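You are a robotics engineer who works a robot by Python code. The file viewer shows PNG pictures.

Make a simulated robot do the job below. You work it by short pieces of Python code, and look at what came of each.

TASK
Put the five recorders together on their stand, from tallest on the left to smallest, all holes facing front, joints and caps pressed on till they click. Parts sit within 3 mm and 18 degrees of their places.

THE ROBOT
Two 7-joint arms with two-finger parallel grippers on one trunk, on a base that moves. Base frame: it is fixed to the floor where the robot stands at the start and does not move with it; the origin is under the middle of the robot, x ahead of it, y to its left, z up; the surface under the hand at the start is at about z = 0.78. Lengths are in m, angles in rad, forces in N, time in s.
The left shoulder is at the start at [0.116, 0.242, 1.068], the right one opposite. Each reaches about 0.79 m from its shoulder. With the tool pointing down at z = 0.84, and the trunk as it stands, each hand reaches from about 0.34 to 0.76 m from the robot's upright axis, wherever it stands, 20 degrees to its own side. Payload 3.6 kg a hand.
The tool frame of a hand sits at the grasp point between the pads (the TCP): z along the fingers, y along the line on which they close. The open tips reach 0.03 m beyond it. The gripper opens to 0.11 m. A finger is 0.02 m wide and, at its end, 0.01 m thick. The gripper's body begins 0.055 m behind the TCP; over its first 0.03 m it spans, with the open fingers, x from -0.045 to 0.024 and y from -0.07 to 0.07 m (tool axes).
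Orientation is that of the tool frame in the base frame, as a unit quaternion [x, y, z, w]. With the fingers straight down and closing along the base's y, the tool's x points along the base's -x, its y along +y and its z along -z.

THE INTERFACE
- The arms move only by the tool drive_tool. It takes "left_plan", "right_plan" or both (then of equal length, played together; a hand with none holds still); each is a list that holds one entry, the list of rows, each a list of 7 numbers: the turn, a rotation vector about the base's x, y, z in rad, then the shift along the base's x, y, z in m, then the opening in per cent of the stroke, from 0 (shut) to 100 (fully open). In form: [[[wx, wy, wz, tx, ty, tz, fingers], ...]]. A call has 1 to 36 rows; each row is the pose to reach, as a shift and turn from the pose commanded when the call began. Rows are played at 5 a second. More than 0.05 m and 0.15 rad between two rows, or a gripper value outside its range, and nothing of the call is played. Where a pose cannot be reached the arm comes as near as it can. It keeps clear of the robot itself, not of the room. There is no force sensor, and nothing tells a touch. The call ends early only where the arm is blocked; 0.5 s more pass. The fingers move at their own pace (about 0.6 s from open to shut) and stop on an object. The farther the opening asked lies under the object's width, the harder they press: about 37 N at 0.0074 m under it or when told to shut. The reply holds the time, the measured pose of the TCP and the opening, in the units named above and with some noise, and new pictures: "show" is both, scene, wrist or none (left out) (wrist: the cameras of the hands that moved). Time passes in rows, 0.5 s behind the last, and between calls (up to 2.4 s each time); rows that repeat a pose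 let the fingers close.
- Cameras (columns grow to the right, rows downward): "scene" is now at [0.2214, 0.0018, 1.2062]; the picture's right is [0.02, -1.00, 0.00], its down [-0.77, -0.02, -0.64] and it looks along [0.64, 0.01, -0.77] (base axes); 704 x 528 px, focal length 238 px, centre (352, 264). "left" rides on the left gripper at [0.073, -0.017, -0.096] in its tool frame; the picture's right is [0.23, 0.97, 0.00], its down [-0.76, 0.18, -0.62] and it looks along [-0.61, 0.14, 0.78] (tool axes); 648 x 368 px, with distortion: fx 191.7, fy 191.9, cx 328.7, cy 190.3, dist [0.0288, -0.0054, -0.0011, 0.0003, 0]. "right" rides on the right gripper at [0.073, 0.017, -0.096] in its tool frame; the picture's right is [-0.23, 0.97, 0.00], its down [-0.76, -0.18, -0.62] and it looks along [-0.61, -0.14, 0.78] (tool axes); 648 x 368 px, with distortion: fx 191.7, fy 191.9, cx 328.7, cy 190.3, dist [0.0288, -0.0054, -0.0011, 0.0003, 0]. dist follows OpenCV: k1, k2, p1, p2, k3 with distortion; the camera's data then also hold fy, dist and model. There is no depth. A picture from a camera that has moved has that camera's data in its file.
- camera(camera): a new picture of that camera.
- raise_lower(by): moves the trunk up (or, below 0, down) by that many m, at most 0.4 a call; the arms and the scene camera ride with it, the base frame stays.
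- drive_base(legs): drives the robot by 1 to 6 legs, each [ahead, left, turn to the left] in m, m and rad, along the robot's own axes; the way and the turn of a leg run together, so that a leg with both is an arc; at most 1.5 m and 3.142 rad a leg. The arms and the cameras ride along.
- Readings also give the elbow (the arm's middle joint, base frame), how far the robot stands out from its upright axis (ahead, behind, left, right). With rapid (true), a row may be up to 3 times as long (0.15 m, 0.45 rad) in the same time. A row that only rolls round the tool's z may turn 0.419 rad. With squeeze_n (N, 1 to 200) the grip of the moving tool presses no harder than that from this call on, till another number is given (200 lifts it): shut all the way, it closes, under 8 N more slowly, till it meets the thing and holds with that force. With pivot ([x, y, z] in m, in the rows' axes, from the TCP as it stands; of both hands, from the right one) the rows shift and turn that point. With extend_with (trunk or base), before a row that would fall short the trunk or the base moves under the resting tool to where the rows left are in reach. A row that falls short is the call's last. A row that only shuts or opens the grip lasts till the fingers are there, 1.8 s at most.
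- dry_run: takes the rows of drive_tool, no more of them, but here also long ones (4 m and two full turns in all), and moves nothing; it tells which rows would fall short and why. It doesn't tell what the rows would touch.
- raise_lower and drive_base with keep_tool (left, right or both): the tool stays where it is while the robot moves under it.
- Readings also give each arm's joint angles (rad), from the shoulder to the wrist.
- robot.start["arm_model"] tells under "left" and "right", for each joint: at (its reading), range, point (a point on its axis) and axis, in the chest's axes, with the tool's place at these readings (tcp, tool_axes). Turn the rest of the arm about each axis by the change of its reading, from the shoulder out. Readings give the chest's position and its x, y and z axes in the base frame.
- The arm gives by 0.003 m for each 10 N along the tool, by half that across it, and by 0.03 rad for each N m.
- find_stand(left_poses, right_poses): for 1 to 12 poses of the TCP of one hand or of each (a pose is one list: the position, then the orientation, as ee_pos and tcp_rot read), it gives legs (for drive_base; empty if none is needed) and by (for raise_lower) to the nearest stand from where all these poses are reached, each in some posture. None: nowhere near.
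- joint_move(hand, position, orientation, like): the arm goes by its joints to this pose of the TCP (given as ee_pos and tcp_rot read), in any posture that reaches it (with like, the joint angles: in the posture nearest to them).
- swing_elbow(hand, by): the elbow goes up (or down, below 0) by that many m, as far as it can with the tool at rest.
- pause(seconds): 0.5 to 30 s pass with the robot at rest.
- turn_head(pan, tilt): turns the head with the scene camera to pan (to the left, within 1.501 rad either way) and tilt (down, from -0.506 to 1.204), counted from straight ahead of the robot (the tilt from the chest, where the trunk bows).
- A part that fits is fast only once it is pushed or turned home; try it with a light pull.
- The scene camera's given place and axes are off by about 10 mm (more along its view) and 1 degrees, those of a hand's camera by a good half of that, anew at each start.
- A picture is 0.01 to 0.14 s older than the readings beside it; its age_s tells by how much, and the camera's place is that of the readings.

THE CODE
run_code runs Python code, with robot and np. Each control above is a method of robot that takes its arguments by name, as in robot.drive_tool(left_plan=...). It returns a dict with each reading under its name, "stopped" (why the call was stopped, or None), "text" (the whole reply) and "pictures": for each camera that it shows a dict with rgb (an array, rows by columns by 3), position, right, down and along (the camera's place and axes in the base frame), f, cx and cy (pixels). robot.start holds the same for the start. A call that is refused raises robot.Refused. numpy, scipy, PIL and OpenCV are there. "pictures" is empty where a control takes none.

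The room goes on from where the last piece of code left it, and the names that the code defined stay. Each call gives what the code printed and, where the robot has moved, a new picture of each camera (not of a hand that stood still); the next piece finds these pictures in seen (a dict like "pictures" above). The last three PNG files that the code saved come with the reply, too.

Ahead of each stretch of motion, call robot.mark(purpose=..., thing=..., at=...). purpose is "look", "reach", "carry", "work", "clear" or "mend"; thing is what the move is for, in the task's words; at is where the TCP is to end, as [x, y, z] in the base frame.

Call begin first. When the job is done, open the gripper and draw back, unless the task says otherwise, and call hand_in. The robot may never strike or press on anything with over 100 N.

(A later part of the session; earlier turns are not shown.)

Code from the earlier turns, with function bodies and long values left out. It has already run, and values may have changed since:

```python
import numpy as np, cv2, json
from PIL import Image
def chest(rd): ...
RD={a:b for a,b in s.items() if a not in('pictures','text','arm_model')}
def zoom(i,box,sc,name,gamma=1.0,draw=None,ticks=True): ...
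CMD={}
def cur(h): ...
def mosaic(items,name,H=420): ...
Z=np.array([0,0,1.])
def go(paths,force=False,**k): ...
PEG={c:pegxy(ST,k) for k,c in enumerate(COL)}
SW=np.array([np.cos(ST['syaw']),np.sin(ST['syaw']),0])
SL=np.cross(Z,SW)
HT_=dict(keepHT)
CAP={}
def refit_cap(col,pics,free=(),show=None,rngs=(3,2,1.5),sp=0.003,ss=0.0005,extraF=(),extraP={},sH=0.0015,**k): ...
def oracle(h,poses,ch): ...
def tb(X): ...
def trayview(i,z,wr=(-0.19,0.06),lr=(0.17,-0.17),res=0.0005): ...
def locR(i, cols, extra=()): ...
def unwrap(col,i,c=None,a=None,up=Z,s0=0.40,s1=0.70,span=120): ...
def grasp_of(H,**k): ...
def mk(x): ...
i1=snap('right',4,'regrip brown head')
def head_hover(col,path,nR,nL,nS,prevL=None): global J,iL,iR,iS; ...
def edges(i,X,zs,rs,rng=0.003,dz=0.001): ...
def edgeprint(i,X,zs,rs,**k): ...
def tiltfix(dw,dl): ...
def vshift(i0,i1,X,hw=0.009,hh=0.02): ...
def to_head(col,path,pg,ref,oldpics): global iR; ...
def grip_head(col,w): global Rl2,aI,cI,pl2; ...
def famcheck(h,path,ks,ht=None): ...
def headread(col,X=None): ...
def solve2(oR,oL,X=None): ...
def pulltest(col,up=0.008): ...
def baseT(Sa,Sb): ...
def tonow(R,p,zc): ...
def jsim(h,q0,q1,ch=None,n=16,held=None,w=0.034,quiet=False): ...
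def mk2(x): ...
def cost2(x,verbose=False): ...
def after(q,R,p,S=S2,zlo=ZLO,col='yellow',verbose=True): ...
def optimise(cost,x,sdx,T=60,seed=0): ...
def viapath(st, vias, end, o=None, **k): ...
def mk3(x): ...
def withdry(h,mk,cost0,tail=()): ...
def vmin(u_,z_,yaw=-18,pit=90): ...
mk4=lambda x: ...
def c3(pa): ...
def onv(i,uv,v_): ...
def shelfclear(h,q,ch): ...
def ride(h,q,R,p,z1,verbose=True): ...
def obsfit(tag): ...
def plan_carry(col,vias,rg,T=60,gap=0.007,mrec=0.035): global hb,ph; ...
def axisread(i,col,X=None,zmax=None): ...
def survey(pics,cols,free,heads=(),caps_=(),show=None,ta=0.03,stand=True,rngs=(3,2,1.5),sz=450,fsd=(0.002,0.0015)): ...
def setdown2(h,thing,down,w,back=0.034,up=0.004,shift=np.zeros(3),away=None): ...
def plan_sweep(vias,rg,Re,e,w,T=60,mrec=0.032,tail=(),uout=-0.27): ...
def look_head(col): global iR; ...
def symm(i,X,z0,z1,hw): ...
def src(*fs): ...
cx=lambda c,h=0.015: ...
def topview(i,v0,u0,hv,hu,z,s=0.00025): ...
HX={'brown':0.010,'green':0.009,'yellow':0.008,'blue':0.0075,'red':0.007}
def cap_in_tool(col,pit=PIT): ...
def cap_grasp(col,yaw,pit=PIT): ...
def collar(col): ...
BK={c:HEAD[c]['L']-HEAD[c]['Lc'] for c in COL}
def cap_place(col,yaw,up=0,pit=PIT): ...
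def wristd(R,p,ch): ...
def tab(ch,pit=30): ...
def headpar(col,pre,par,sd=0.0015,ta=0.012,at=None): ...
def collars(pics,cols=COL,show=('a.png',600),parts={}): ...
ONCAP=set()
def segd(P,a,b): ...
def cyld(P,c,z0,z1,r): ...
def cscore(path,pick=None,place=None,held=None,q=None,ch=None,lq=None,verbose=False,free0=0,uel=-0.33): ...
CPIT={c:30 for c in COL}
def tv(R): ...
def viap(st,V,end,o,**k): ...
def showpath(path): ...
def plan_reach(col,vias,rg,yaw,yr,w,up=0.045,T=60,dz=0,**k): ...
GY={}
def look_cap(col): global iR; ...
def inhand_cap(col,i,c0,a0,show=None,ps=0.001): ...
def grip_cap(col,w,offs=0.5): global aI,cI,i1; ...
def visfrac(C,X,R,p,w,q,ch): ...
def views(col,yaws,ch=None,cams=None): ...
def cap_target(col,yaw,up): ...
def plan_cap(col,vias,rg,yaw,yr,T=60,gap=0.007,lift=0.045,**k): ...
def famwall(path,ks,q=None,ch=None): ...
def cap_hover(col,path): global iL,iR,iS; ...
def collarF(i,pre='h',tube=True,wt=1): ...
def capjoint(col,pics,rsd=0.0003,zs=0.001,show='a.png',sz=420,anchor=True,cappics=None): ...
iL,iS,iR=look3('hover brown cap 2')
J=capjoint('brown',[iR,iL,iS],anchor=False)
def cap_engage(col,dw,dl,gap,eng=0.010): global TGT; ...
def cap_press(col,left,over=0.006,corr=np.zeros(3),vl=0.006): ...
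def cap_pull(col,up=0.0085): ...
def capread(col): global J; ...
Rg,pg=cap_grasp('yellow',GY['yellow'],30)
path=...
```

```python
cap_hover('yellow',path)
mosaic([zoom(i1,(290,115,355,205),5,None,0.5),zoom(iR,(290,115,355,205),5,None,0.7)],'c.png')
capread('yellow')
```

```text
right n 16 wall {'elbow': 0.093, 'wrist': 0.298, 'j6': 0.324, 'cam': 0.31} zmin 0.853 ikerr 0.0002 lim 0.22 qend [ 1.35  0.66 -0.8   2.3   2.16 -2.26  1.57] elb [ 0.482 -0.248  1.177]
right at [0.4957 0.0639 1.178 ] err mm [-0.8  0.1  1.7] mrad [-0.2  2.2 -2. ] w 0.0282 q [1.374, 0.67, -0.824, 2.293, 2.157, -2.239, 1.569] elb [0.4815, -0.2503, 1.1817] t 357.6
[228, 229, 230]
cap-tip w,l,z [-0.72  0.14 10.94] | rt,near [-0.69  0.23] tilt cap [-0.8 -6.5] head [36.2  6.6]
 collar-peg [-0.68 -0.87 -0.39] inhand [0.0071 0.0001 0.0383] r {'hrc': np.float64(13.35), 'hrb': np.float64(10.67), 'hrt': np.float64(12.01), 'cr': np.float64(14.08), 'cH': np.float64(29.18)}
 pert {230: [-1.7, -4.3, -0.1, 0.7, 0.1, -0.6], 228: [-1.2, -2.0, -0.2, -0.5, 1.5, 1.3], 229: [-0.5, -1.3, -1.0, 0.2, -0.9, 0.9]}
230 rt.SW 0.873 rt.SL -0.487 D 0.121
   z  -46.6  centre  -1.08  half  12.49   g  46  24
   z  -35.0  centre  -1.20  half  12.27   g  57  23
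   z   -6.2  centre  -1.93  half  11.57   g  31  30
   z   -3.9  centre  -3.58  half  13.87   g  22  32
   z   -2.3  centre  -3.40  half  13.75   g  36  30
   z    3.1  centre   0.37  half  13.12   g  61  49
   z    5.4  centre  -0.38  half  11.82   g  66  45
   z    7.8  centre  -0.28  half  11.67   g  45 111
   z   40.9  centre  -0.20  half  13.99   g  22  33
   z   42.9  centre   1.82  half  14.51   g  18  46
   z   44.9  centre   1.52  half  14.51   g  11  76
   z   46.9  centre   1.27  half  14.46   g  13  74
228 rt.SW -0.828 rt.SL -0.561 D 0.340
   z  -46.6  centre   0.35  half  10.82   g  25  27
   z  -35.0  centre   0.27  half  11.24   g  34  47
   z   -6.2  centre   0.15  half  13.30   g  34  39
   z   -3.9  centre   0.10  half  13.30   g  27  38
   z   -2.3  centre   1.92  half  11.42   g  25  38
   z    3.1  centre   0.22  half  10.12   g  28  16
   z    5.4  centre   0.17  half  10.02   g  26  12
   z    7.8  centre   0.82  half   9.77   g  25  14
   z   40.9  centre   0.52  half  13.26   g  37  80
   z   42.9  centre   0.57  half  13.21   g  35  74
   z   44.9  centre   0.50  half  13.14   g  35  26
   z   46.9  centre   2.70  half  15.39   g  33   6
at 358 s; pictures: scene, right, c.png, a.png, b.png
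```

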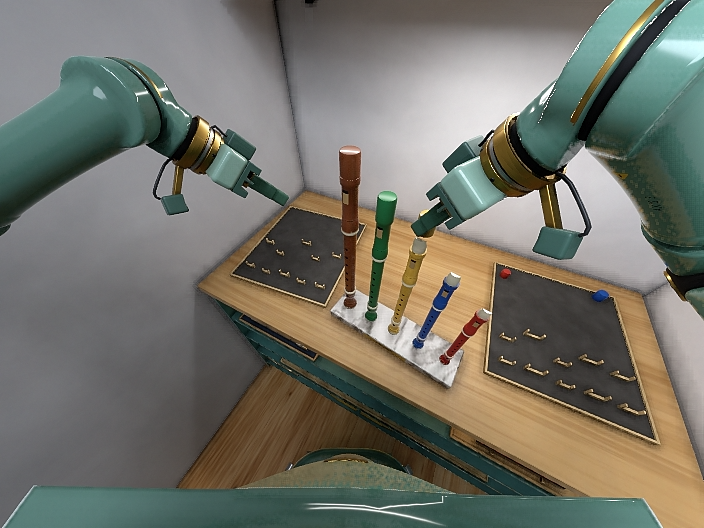

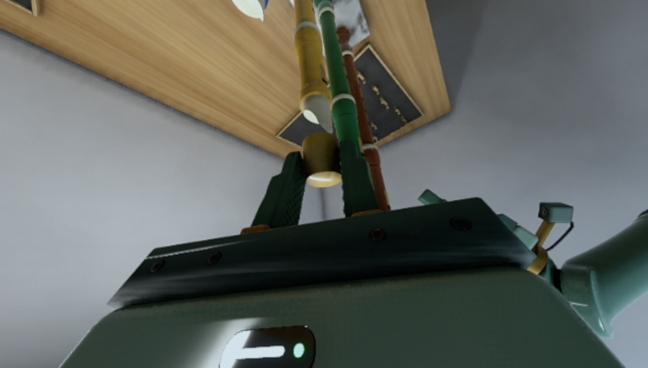

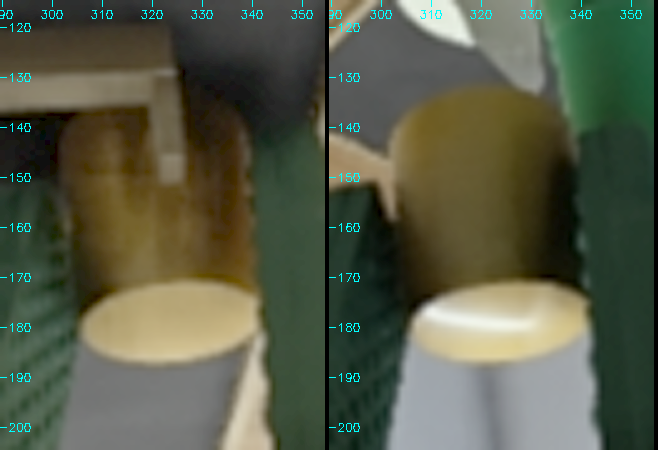

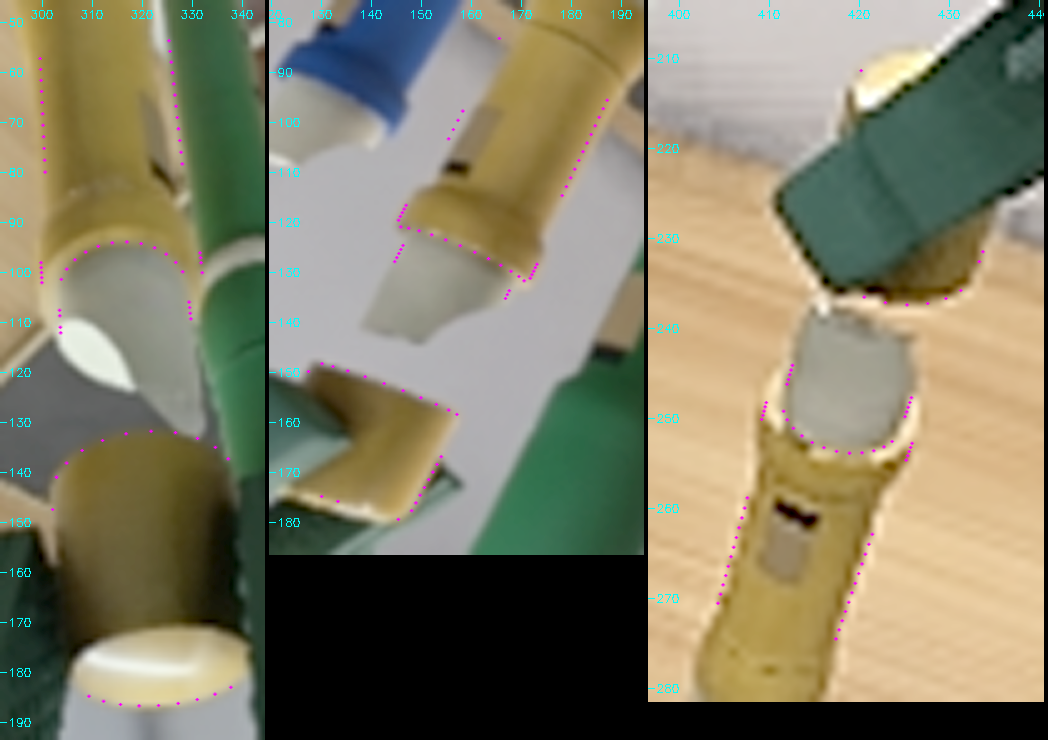

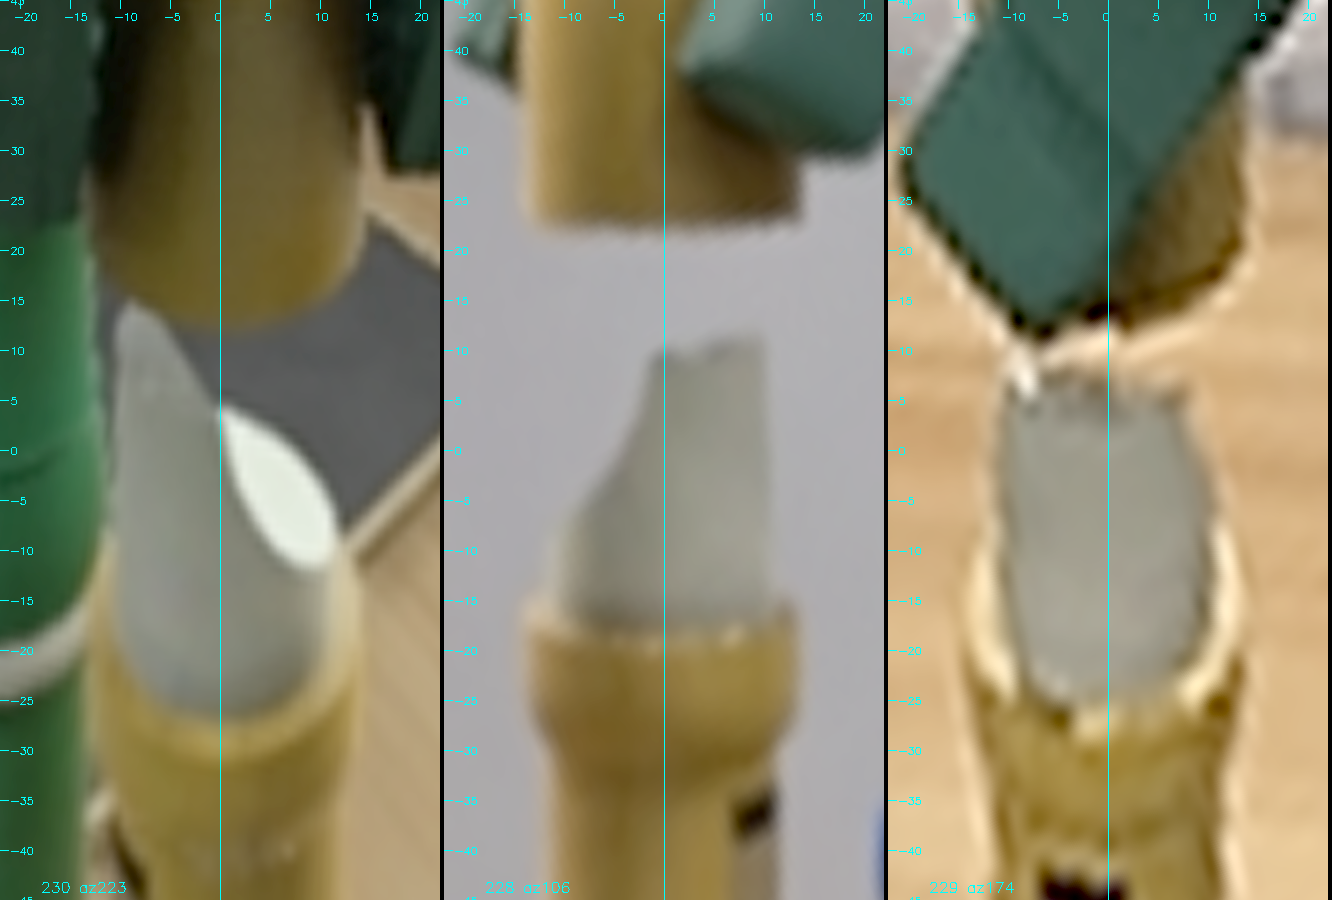

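```python
BK['yellow']=0.027
cap_engage('yellow',0.0002,-0.0004,0.0113,eng=0.008)
```

```text
right n 8 wall {'elbow': 0.247, 'wrist': 0.485, 'j6': 0.41, 'cam': 0.483} zmin 1.098 ikerr 0.0000 lim 0.20 qend [ 1.29  0.67 -0.82  2.32  2.08 -2.23  1.54] elb [ 0.477 -0.251  1.163]
right at [0.4944 0.064  1.1575] err mm [-2.  -0.2  0.5] mrad [ 0.9  4.7 -0.5] w 0.0282 q [1.29, 0.668, -0.808, 2.32, 2.094, -2.243, 1.552] elb [0.4783, -0.2479, 1.1613] t 359.5
at 360 s; pictures: scene, right, b.png
```

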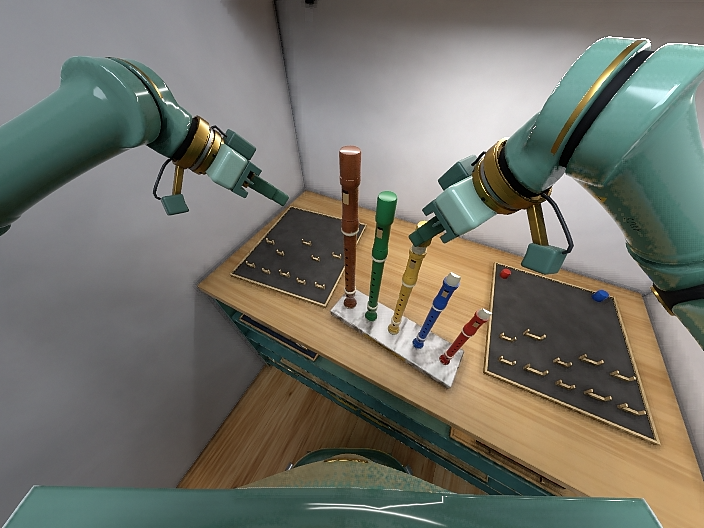

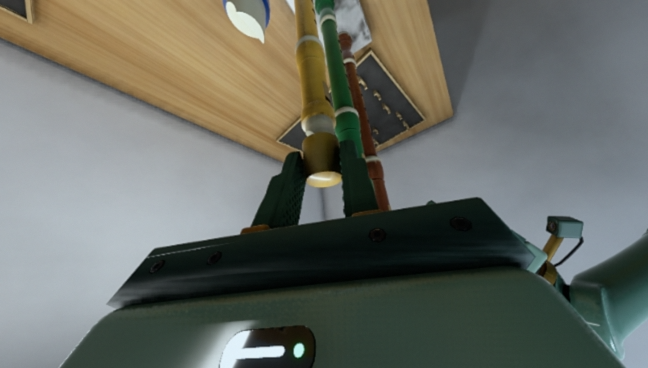

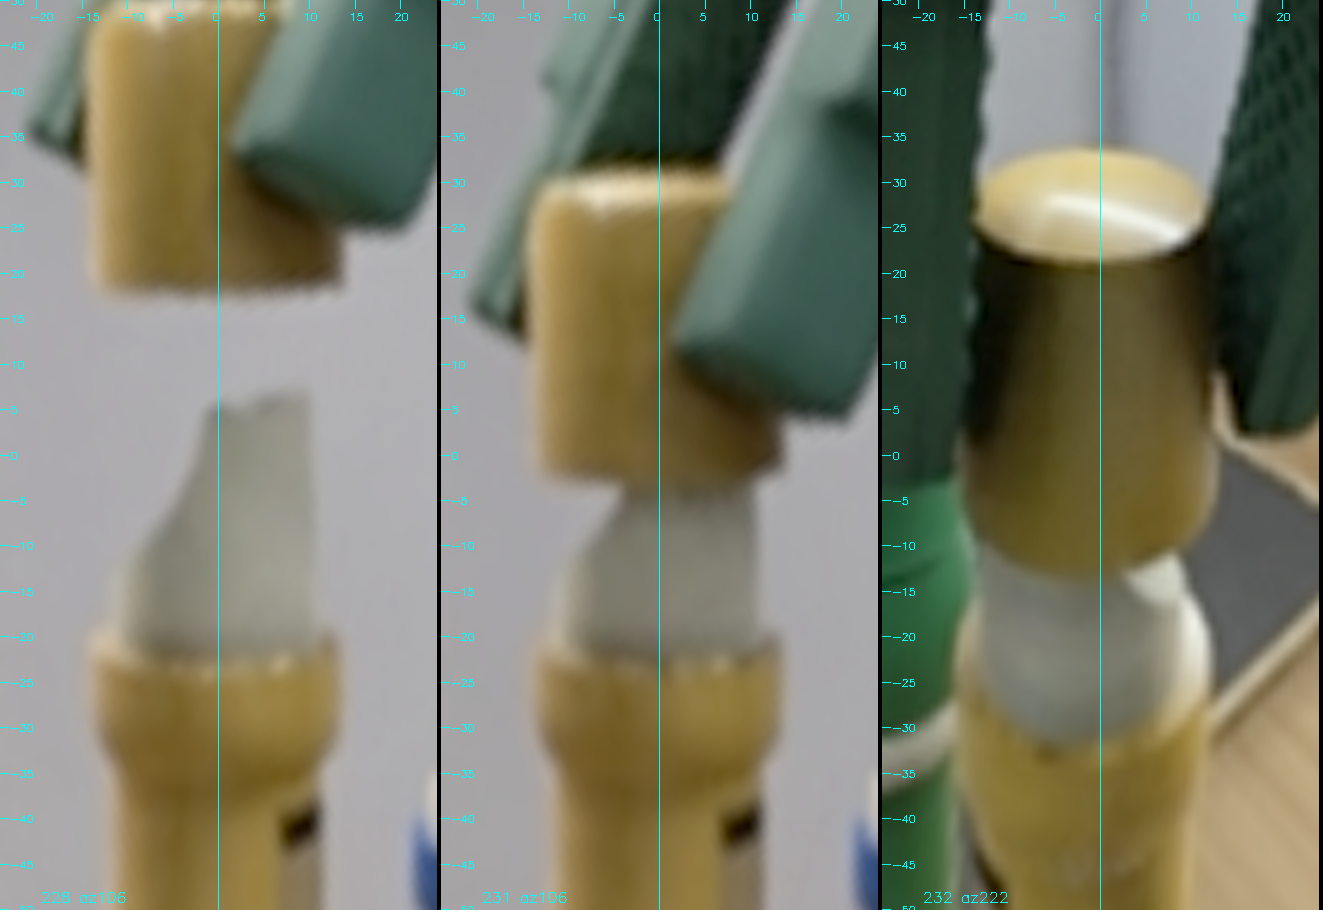

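```python
j,k=cap_press('yellow',0.018,over=0.0048,corr=-J['rt']*0.0003); Image.open('b.png').save('a.png')
cap_pull('yellow',0.0085)
```

```text
right n 7 wall {'elbow': 0.245, 'wrist': 0.485, 'j6': 0.411, 'cam': 0.483} zmin 1.074 ikerr 0.0001 lim 0.18 qend [ 1.2   0.66 -0.8   2.34  2.01 -2.23  1.51] elb [ 0.469 -0.252  1.139]
right at [0.4964 0.0645 1.139 ] err mm [0.2 0.  4.8] mrad [ 4.1 -3.8 -2.8] w 0.0282 q [1.199, 0.661, -0.787, 2.339, 2.016, -2.243, 1.522] elb [0.4689, -0.2516, 1.1392] t 361.1
right at [0.4959 0.0637 1.1433] err mm [-0.3 -0.8  0.6] mrad [-0.8  4.   0. ] w 0.0282 q [1.225, 0.661, -0.796, 2.33, 2.042, -2.244, 1.531] elb [0.4732, -0.2492, 1.1483] t 361.8
ring rise (np.float64(0.1), 1.0) collar rise (np.float64(-0.4), 0.99) top rise (np.float64(4.4), 0.99)
at 362 s; pictures: scene, right, a.png, b.png
```

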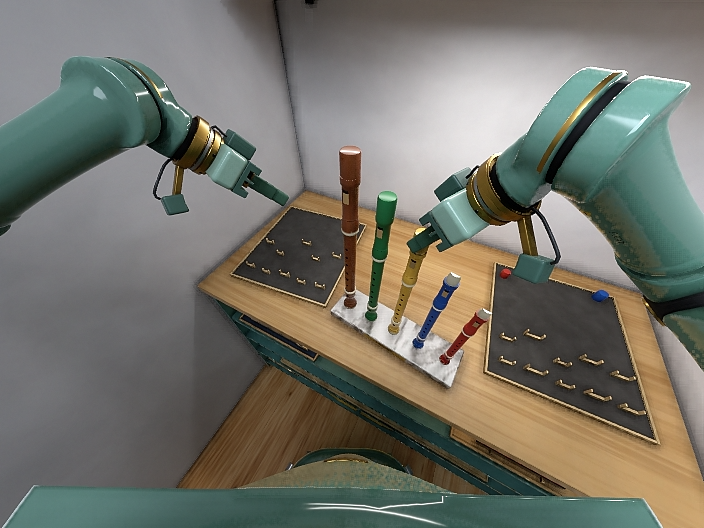

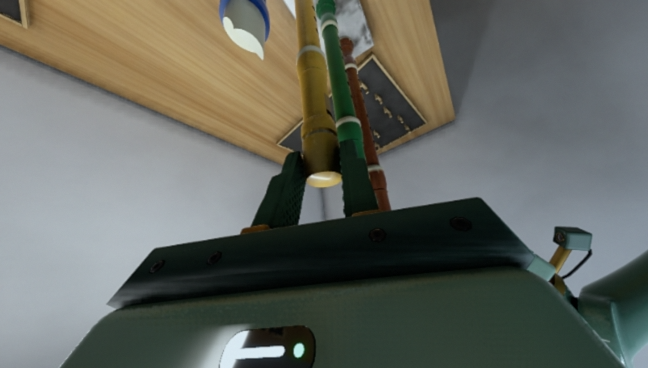

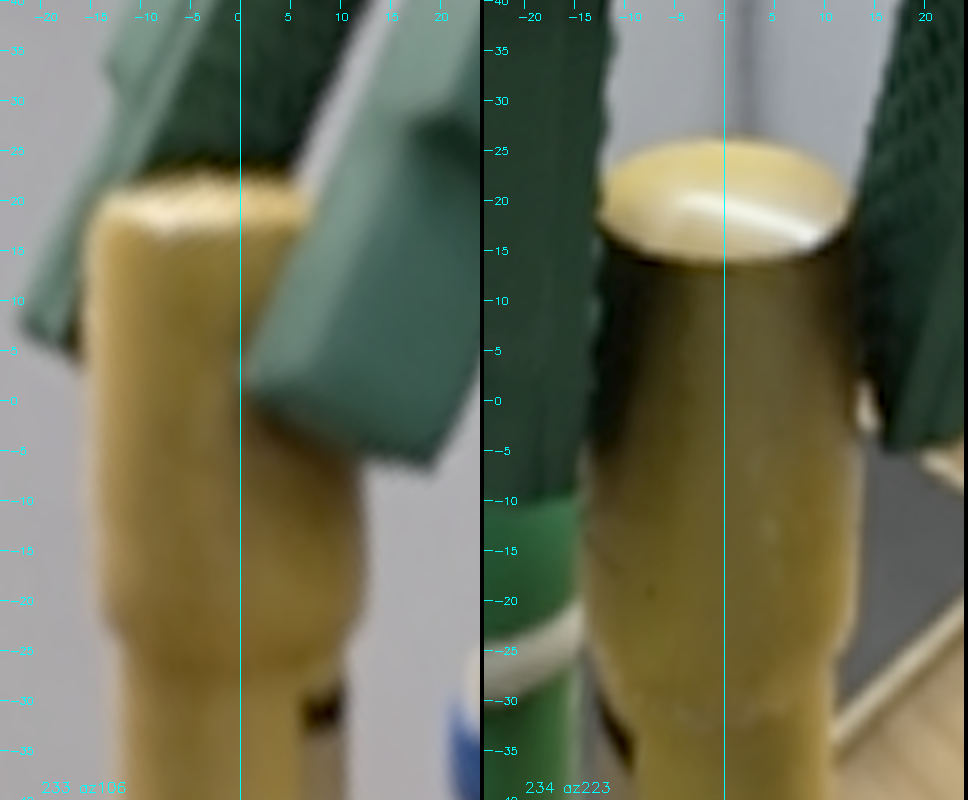

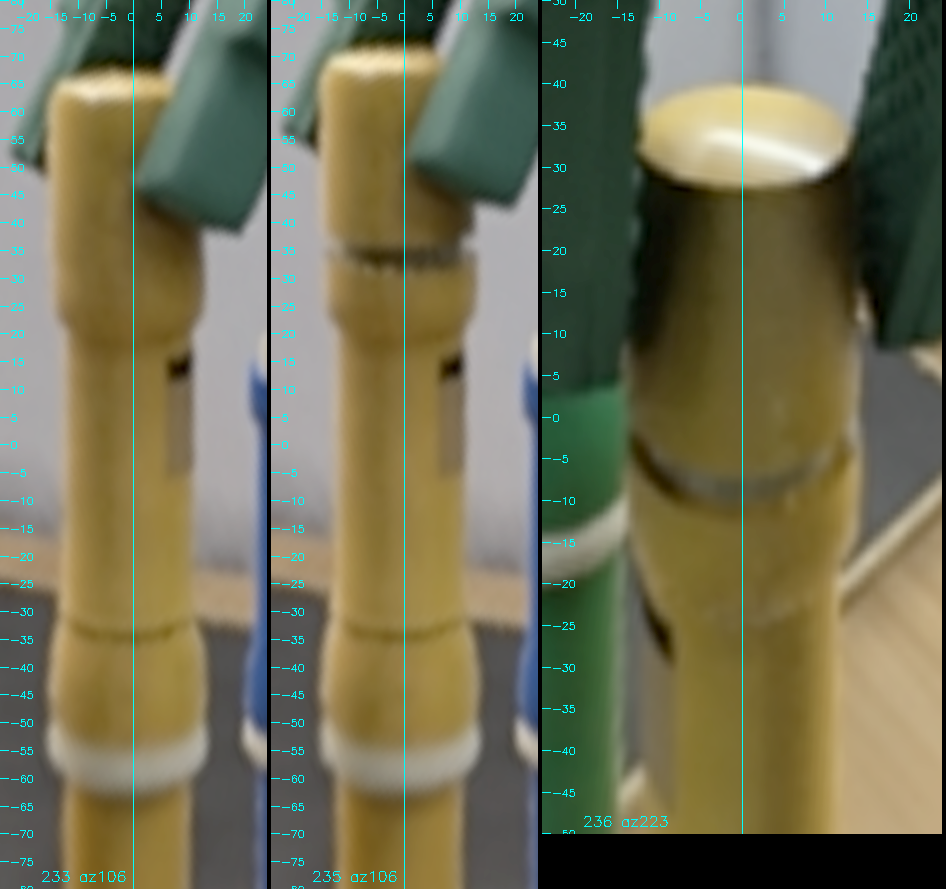

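```python
robot.mark(purpose='work',thing='yellow cap',at=[float(a) for a in CMD['right'][1]-Z*0.0043])
j,k=cap_press('yellow',0.0043,over=0.008,corr=(-0.83*SW-0.56*SL)*0.0008,vl=0.005); Image.open('b.png').save('a.png')
cap_pull('yellow',0.0115)
```

```text
right n 5 wall {'elbow': 0.245, 'wrist': 0.485, 'j6': 0.411, 'cam': 0.483} zmin 1.07 ikerr 0.0000 lim 0.17 qend [ 1.18  0.66 -0.79  2.34  2.   -2.24  1.51] elb [ 0.468 -0.251  1.135]
right at [0.4944 0.0631 1.1372] err mm [-1.  -1.1  6.8] mrad [ 8.  -8.1 -2.6] w 0.0282 q [1.197, 0.667, -0.791, 2.346, 2.007, -2.234, 1.518] elb [0.4686, -0.2503, 1.1407] t 362.9
right at [0.4959 0.0626 1.1422] err mm [ 0.5 -1.6  0.3] mrad [-1.3  0.3 -1.7] w 0.0282 q [1.229, 0.67, -0.803, 2.337, 2.035, -2.234, 1.527] elb [0.4721, -0.2514, 1.1465] t 363.8
ring rise (np.float64(3.9), 0.99) collar rise (np.float64(4.1), 1.0) top rise (np.float64(3.9), 0.99)
at 364 s; pictures: scene, a.png, b.png
```

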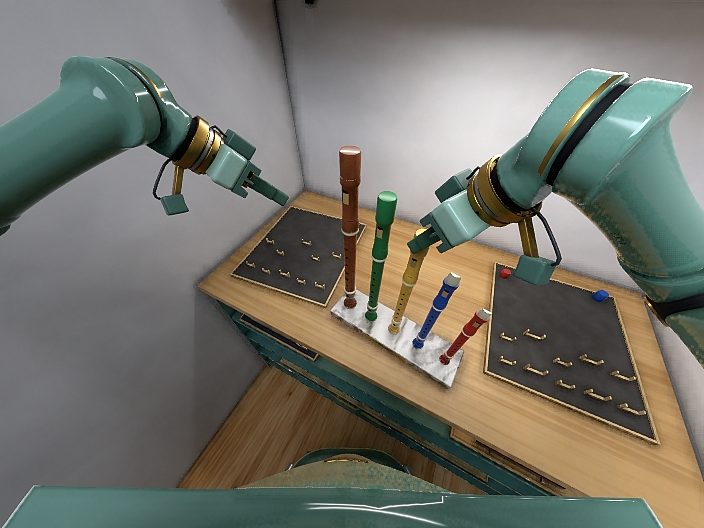

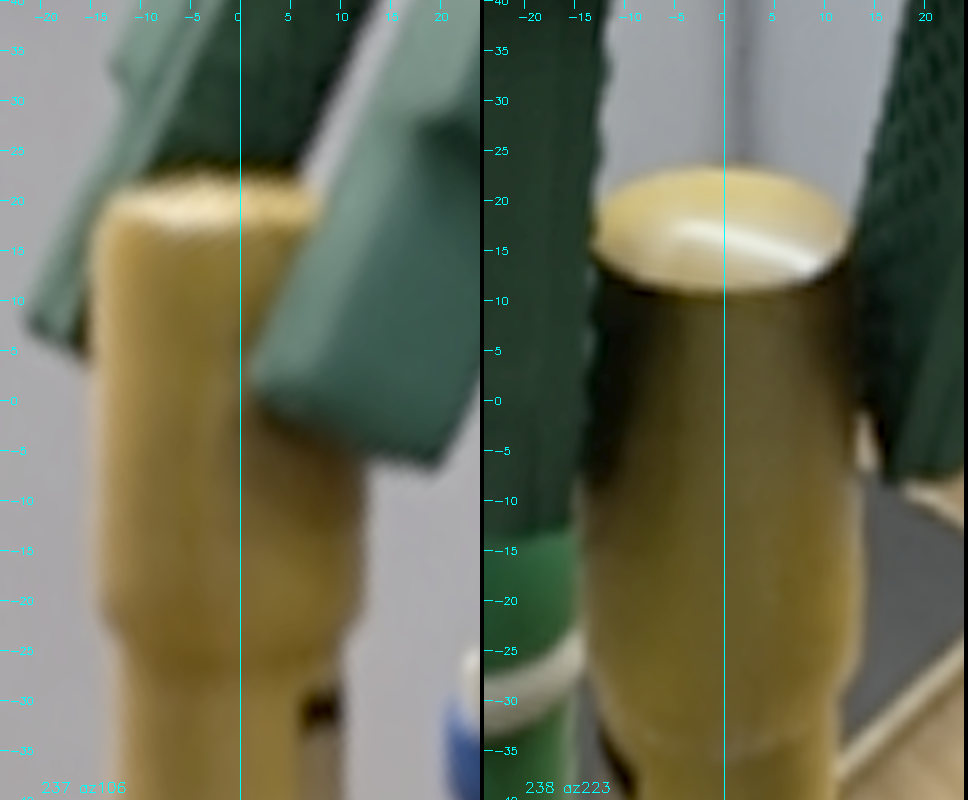

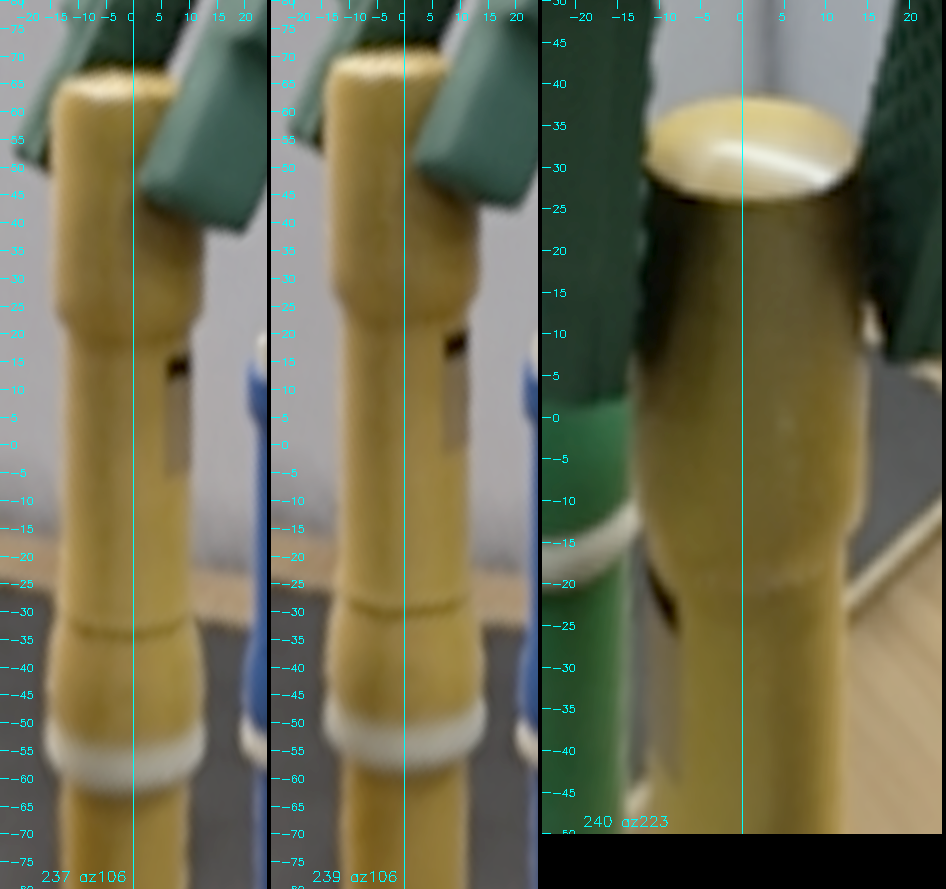

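```python
setdown2('right','yellow cap',0.0045,0.039,0.036,0.010,np.zeros(3))
ONCAP.add('yellow'); HT_['yellow']=collar('yellow')[2]+0.030-PEG['yellow'][2]
refit_cap('red',[224,148],rngs=(4,3,2,1.5),sp=0.003,ss=0.0006,sH=0.0015,show=('a.png',300,[224,148])); print(tb(cx('red')))
ch=chest(RD)
for pit in(25,30,35,40):
    print(pit,[round(wristd(*cap_grasp('red',y,pit),ch),3) for y in(-10,5,20,35)],['%.3f%s'%(wristd(*cap_place('red',y,0,pit),ch),'*' if oracle('right',[cap_place('red',y,0,pit),cap_place('red',y,0.045,pit)],ch) else '') for y in(70,80,90,100,110)])
CPIT['red']=35; views('red',range(70,121,10))
```

```text
right n 7 wall {'elbow': 0.234, 'wrist': 0.469, 'j6': 0.393, 'cam': 0.467} zmin 1.078 ikerr 0.0001 lim 0.16 qend [ 1.36  0.72 -0.79  2.35  2.2  -2.24  1.58] elb [ 0.475 -0.264  1.184]
right at [0.4851 0.048  1.1799] err mm [ 0.2 -1.8  1.2] mrad [-0.2  2.6 -1.5] w 0.0391 q [1.368, 0.723, -0.794, 2.351, 2.203, -2.241, 1.588] elb [0.4763, -0.2651, 1.1845] t 366.0
x=0.7905(0.2) y=-0.2262(0.1) z=0.7876(0.3) H=0.0212(0.3) r=0.0117(0.1)
 res {224: (46, 0.27), 148: (45, 0.12)}
[ 0.818 -0.08   0.803]
25 [np.float64(0.573), np.float64(0.571), np.float64(0.575), np.float64(0.585)] ['0.226', '0.240', '0.255*', '0.270*', '0.286*']
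30 [np.float64(0.562), np.float64(0.559), np.float64(0.564), np.float64(0.577)] ['0.217', '0.234', '0.253*', '0.271*', '0.290*']
35 [np.float64(0.552), np.float64(0.549), np.float64(0.555), np.float64(0.57)] ['0.211', '0.231', '0.252*', '0.273*', '0.295*']
40 [np.float64(0.545), np.float64(0.542), np.float64(0.548), np.float64(0.565)] ['0.206', '0.229', '0.253*', '0.277*', '0.300*']
70   | oooxox  | oooxox [ 0.76  0.74 -0.18  1.8   2.69 -2.62  0.88] [ 0.453 -0.221  1.073]
80   | oooxox  | ooooox [ 0.71  0.68 -0.09  1.8   2.78 -2.75  0.82] [ 0.445 -0.21   1.055]
90   | oooxox  | ooooox [ 0.71  0.77 -0.17  1.8   2.75 -2.56  0.52] [ 0.445 -0.233  1.07 ]
100   | oooxox  | ooooox [ 0.81  1.48 -0.68  2.4   2.16 -1.28 -0.1 ] [ 0.391 -0.365  1.22 ]
110   | oooxox  | ooooxo [ 0.12  0.32 -0.1   2.4   1.2  -2.11 -0.12] [ 0.285 -0.178  0.943]
120   | oooxox  | ooooxo [ 0.03  0.15  0.06  2.4   1.2  -2.1  -0.51] [ 0.242 -0.149  0.931]
at 366 s; pictures: scene, right, a.png
```

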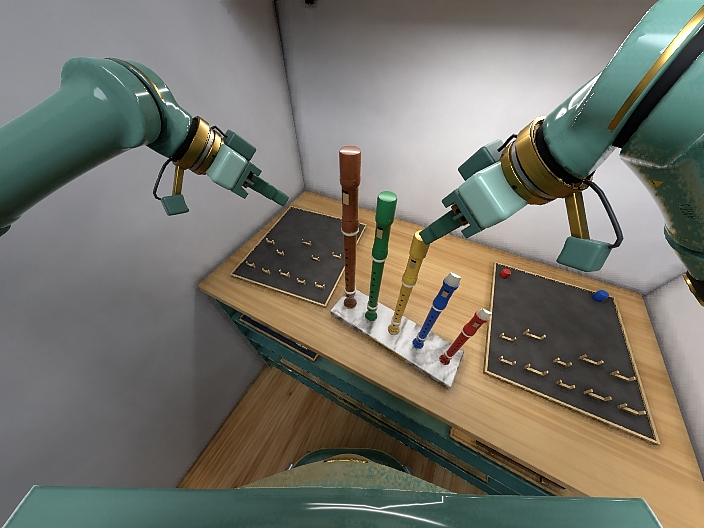

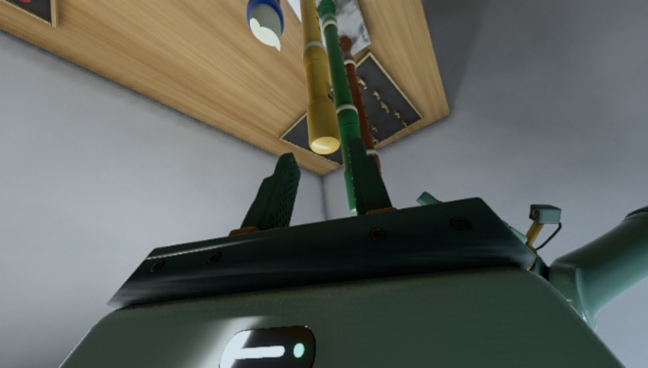

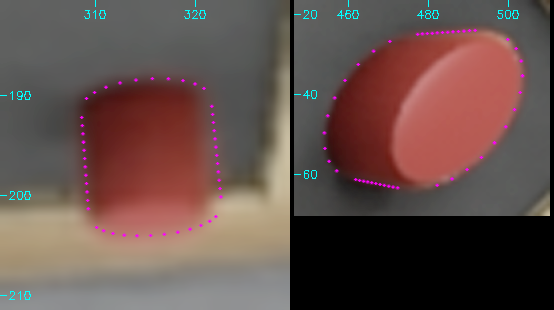

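```python
mosaic([topview(148,0.818,-0.08,0.05,0.05,0.791,0.0002),topview(224,0.818,-0.08,0.05,0.05,0.791,0.0002)],'a.png')
mosaic([topview(i,0.85,-0.34,0.05,0.05,0.791,0.0002) for i in(119,195,211)],'b.png'); print(tb(cx('red')),tb(cx('blue')))
```

```text
[ 0.818 -0.08   0.803] [ 0.854 -0.333  0.803]
at 366 s; pictures: a.png, b.png
```

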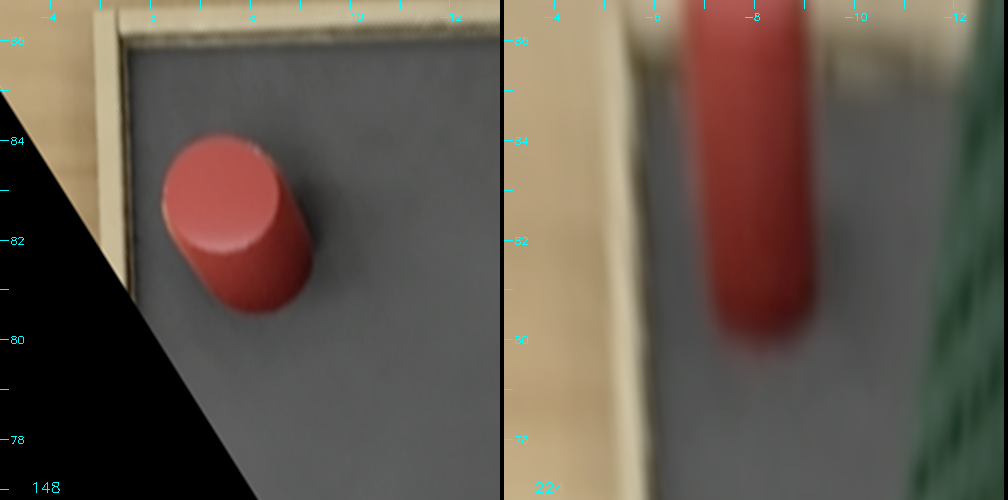

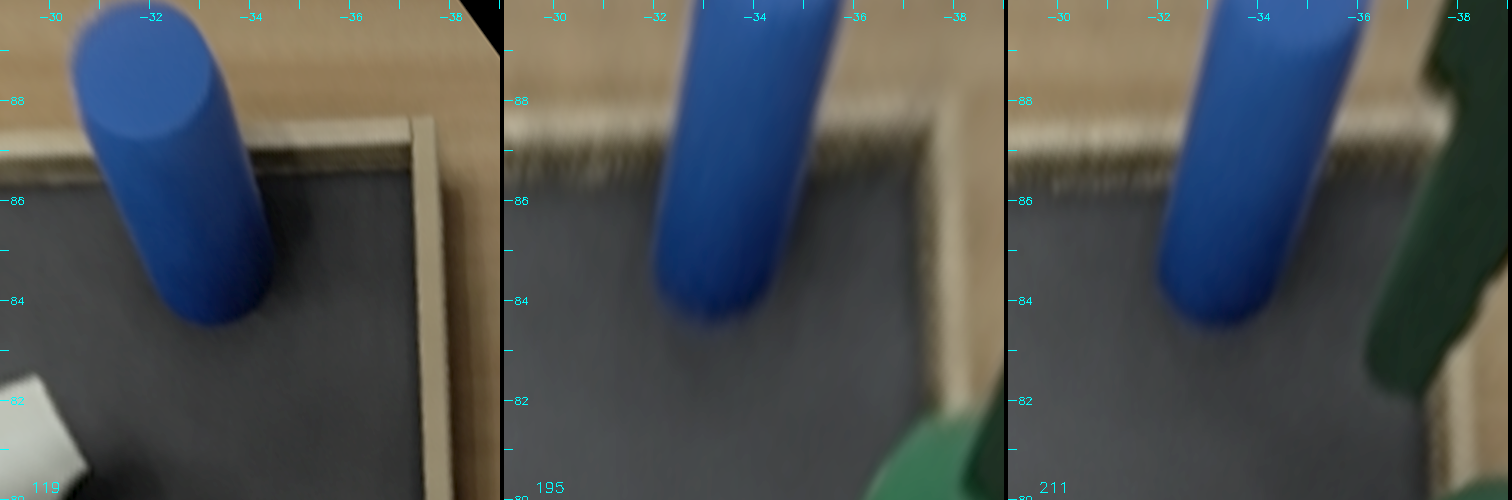

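```python
HX['red']=0.0088; CAP['red'].update(H=0.022,r=0.0115)
print(tb(cur('right')[1]),tv(cur('right')[0]))
path=plan_reach('red',[[0.52,0.10,1.18,60,32],[0.72,-0.03,1.0,32,33]],[[0.01,0.01,0.004,5,2],[0.03,0.03,0.03,6,4]],20,2,0.033,up=0.04,T=30,free0=2)
famwall(path,range(2,len(path),2))
```

```text
[0.468 0.136 1.179] (np.float64(64.0), np.float64(29.7))
opt 141 20.3 [0.535, 0.118, 1.181, 69.304, 27.817, 0.752, 0.018, 1.016, 20.793, 26.328, 16.874]
cost 20.3 n 17 {'rec arm': 0.135, 'caps': 0.064, 'wall arm': 0.185, 'shelf': 0.132, 'table': 0.016, 'left': 0.237, 'rec hand': 0.021, 'wall hand': 0.113, 'lim': 0.018} dq 0.16 q [ 0.61  0.6  -0.27  1.01  0.91 -1.02  0.3 ] elb [ 0.426 -0.195  1.027] prof [21, 20, 35, 64, 81, 92, 99, 99, 99, 99, 99, 99, 99, 99, 99, 99, 99]
every row is in reach
[0.477 0.132 1.179] (np.float64(64.1), np.float64(29.8)) 35
[0.503 0.121 1.18 ] (np.float64(64.5), np.float64(29.9)) 35
[0.538 0.106 1.172] (np.float64(62.9), np.float64(29.9)) 35
[0.569 0.09  1.151] (np.float64(58.1), np.float64(29.8)) 34
[0.599 0.076 1.129] (np.float64(52.8), np.float64(29.7)) 34
[0.629 0.061 1.107] (np.float64(47.5), np.float64(29.6)) 33
[0.658 0.046 1.085] (np.float64(42.3), np.float64(29.4)) 32
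[0.688 0.031 1.063] (np.float64(37.0), np.float64(29.3)) 32
[0.718 0.016 1.04 ] (np.float64(31.7), np.float64(29.1)) 31
[0.745 0.    1.016] (np.float64(27.0), np.float64(29.3)) 30
[ 0.761 -0.018  0.984] (np.float64(24.3), np.float64(30.3)) 30
[ 0.773 -0.036  0.951] (np.float64(22.6), np.float64(31.6)) 30
[ 0.785 -0.055  0.917] (np.float64(20.8), np.float64(32.9)) 30
[ 0.795 -0.071  0.888] (np.float64(19.3), np.float64(34.0)) 30
[ 0.802 -0.081  0.869] (np.float64(18.3), np.float64(34.7)) 30
[ 0.804 -0.085  0.863] (np.float64(18.0), np.float64(35.0)) 30
2 sim elb [ 0.499 -0.206  1.156] 1.22:r136,w162 1.19:r136,w179 1.16:r136,w202 1.13:r136,w227 1.11:r127,w249
4 sim elb [ 0.48  -0.223  1.121] 1.19:r136,w144 1.16:r136,w160 1.12:r136,w185 1.09:r136,w214 1.07:r114,w243
6 sim elb [ 0.464 -0.224  1.092] 1.17:r143,w140 1.13:r143,w156 1.09:r143,w183 1.06:r120,w220 1.03:r87,w264
8 sim elb [ 0.456 -0.213  1.072] 1.14:r143,w148 1.11:r143,w165 1.07:r138,w195 1.04:r108,w237 1.02:r69,w290
10 sim elb [ 0.446 -0.209  1.056] 1.12:r128,w152 1.09:r128,w169 1.06:r128,w198 1.03:r108,w240 1.01:r74,w289
12 sim elb [ 0.429 -0.215  1.04 ] 1.10:r120,w151 1.07:r120,w166 1.04:r120,w193 1.01:r122,w230 1.00:r91,w275
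14 sim elb [ 0.426 -0.21   1.033] 1.09:r134,w160 1.06:r135,w174 1.03:r135,w198 1.01:r130,w231 1.00:r100,w270
at 366 s; pictures: scene
```

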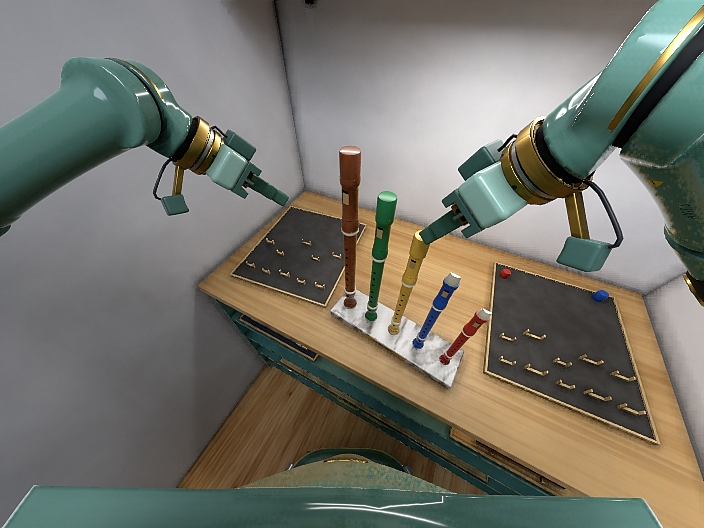

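```python
Rg,pg=cap_grasp('red',GY['red'],CPIT['red'])
robot.mark(purpose='reach',thing='red cap',at=[float(a) for a in pg])
go({'right':path}); look_cap('red')
x=tb(cx('red')); print(x); mosaic([topview(iR,x[0],x[1],0.04,0.04,0.791,0.0002)],'c.png')
Rg,pg=cap_grasp('red',GY['red'],CPIT['red']); print([tb(pg+Rg@np.array([0.01,y,0.03])).tolist() for y in(0.0165,0.027)])
```

```text
right n 16 wall {'elbow': 0.182, 'wrist': 0.299, 'j6': 0.357, 'cam': 0.315} zmin 0.869 ikerr 0.0001 lim 0.18 qend [ 0.61  0.65 -0.24  1.15  0.95 -1.16  0.4 ] elb [ 0.381 -0.282  1.033]
right at [ 0.7749 -0.2297  0.8631] err mm [-0.9 -1.5  0.3] mrad [-6.1  5.1  0.5] w 0.0331 q [0.609, 0.668, -0.276, 1.161, 0.967, -1.157, 0.417] elb [0.3818, -0.2882, 1.034] t 369.5
off right [-0.9 -1.5  0.3] [-6.1  5.1  0.5]
x=0.7894(0.5) y=-0.2277(0.1) z=0.7877(0.4) H=0.0256(0.3) r=0.0118(0.1)
 res {243: (44, 0.24)}
moved by [-1.1 -1.5  3.6  0.3]
[ 0.818 -0.082  0.803]
[[0.807, -0.068, 0.792], [0.804, -0.058, 0.792]]
at 369 s; pictures: scene, right, a.png, b.png, c.png
```

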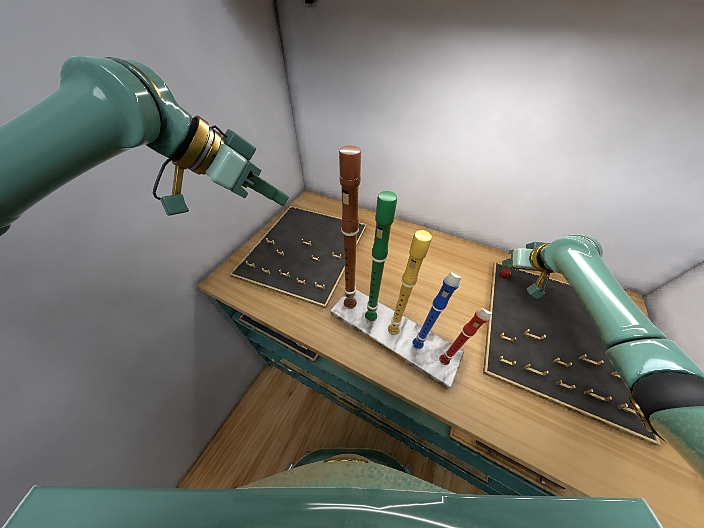

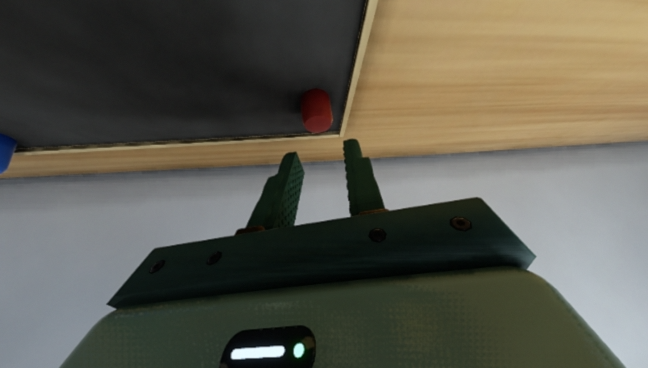

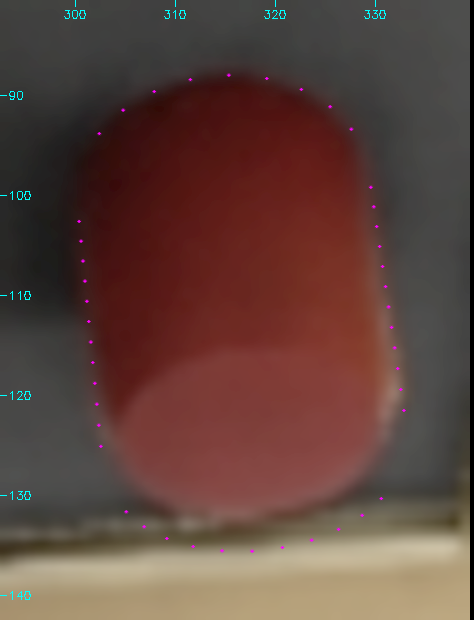

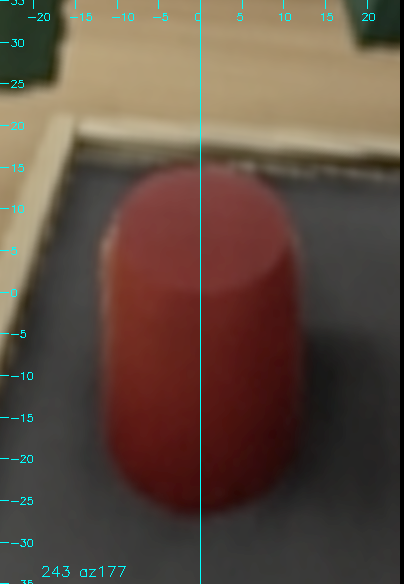

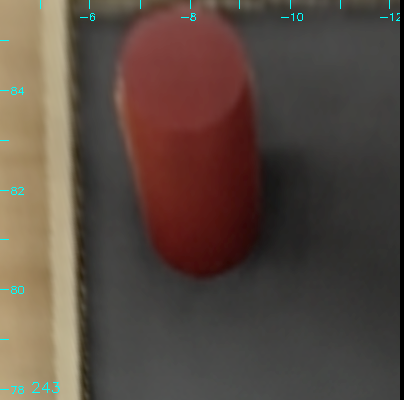

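```python
CAP['red'].update(H=0.0225,r=0.0116)
grip_cap('red',0.033,offs=0.6)
path=plan_cap('red',[[0.70,-0.06,0.97,42,33],[0.55,-0.01,1.10,88,35]],[[0.04,0.04,0.03,15,5],[0.03,0.03,0.012,12,4]],98,8,T=60,gap=0.009)
famwall(path,range(2,len(path),2))
```

```text
right n 6 wall {'elbow': 0.197, 'wrist': 0.299, 'j6': 0.357, 'cam': 0.315} zmin 0.829 ikerr 0.0001 lim 0.98 qend [ 0.62  0.62 -0.3   1.02  0.93 -1.01  0.31] elb [ 0.384 -0.272  1.028]
right at [ 0.7735 -0.2284  0.8229] err mm [-1.8  0.4  0.3] mrad [-6.1  2.6  3.3] w 0.0221 q [0.614, 0.621, -0.298, 1.031, 0.92, -1.019, 0.328] elb [0.3833, -0.2728, 1.0263] t 371.2
width 0.0221
expected [ 0.0071 -0.0013  0.0379] [-0.571 -0.006 -0.821] nominal [0.008  0.     0.0372]
x=0.0067(0.6) y=-0.0002(0.4) z=0.0375(0.8) ay=0.0004(9.9) ap=0.0005(14.9) H=0.0226(0.3) r=0.0116(0.1)
 res {244: (8, 0.09)}
[ 0.0067 -0.0002  0.0375] [-0.571  0.    -0.821]
opt 270 22.0 [0.678, -0.002, 0.962, 94.882, 23.289, 0.568, -0.005, 1.077, 88.918, 35.081, 108.947]
cost 22.0 n 18 {'rec arm': 0.149, 'caps': 0.177, 'wall arm': 0.072, 'shelf': 0.159, 'table': 0.025, 'left': 0.379, 'rec hand': 0.011, 'wall hand': 0.115, 'lim': 0.016} dq 0.16 q [ 0.29  1.13 -0.1   2.35  2.18 -1.72 -0.04] elb [ 0.384 -0.338  1.113] prof [99, 99, 99, 99, 99, 99, 99, 99, 90, 88, 83, 54, 27, 10, 44, 44, 44, 44]
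every row is in reach
[ 0.804 -0.086  0.832] (np.float64(18.0), np.float64(35.0)) 0
[ 0.801 -0.084  0.859] (np.float64(18.9), np.float64(34.9)) 0
[ 0.78  -0.073  0.885] (np.float64(25.3), np.float64(33.7)) 0
[ 0.756 -0.061  0.903] (np.float64(32.7), np.float64(32.4)) 0
[ 0.732 -0.048  0.921] (np.float64(40.2), np.float64(31.0)) 0
[ 0.708 -0.036  0.94 ] (np.float64(47.7), np.float64(29.7)) 0
[ 0.683 -0.024  0.959] (np.float64(55.2), np.float64(28.6)) 0
[ 0.658 -0.017  0.985] (np.float64(62.7), np.float64(29.2)) 0
[ 0.633 -0.014  1.014] (np.float64(70.1), np.float64(30.9)) 0
[ 0.608 -0.01   1.043] (np.float64(77.5), np.float64(32.6)) 0
[ 0.582 -0.007  1.072] (np.float64(84.9), np.float64(34.2)) 0
[ 0.549 -0.001  1.091] (np.float64(92.2), np.float64(35.0)) 0
[0.511 0.006 1.097] (np.float64(98.6), np.float64(34.9)) 0
[0.483 0.011 1.099] (np.float64(-256.5), np.float64(34.9)) 0
[0.468 0.014 1.094] (np.float64(-254.0), np.float64(34.8)) 0
[0.468 0.014 1.088] (np.float64(-254.0), np.float64(34.8)) 0
2 sim elb [ 0.419 -0.232  1.038] 1.10:r126,w140 1.07:r126,w152 1.04:r126,w176 1.01:r127,w210 0.99:r112,w253
4 sim elb [ 0.411 -0.26   1.049] 1.12:r117,w114 1.09:r116,w125 1.05:r116,w148 1.02:r116,w184 0.99:r117,w231
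6 sim elb [ 0.412 -0.278  1.066] 1.14:r125,w99 1.10:r125,w109 1.07:r125,w130 1.03:r125,w163 1.00:r122,w210
8 sim elb [ 0.408 -0.305  1.093] 1.16:r140,w76 1.13:r140,w84 1.09:r140,w102 1.05:r140,w133 1.02:r140,w173
10 sim elb [ 0.407 -0.325  1.123] 1.19:r149,w59 1.16:r149,w66 1.12:r149,w82 1.08:r149,w110 1.05:r149,w143
12 sim elb [ 0.403 -0.337  1.139] 1.21:r139,w50 1.18:r139,w56 1.14:r139,w71 1.10:r139,w96 1.06:r139,w126
14 sim elb [ 0.4   -0.338  1.138] 1.21:r125,w49 1.18:r125,w54 1.14:r125,w69 1.09:r125,w94 1.06:r125,w123
at 371 s; pictures: scene, right, a.png
```

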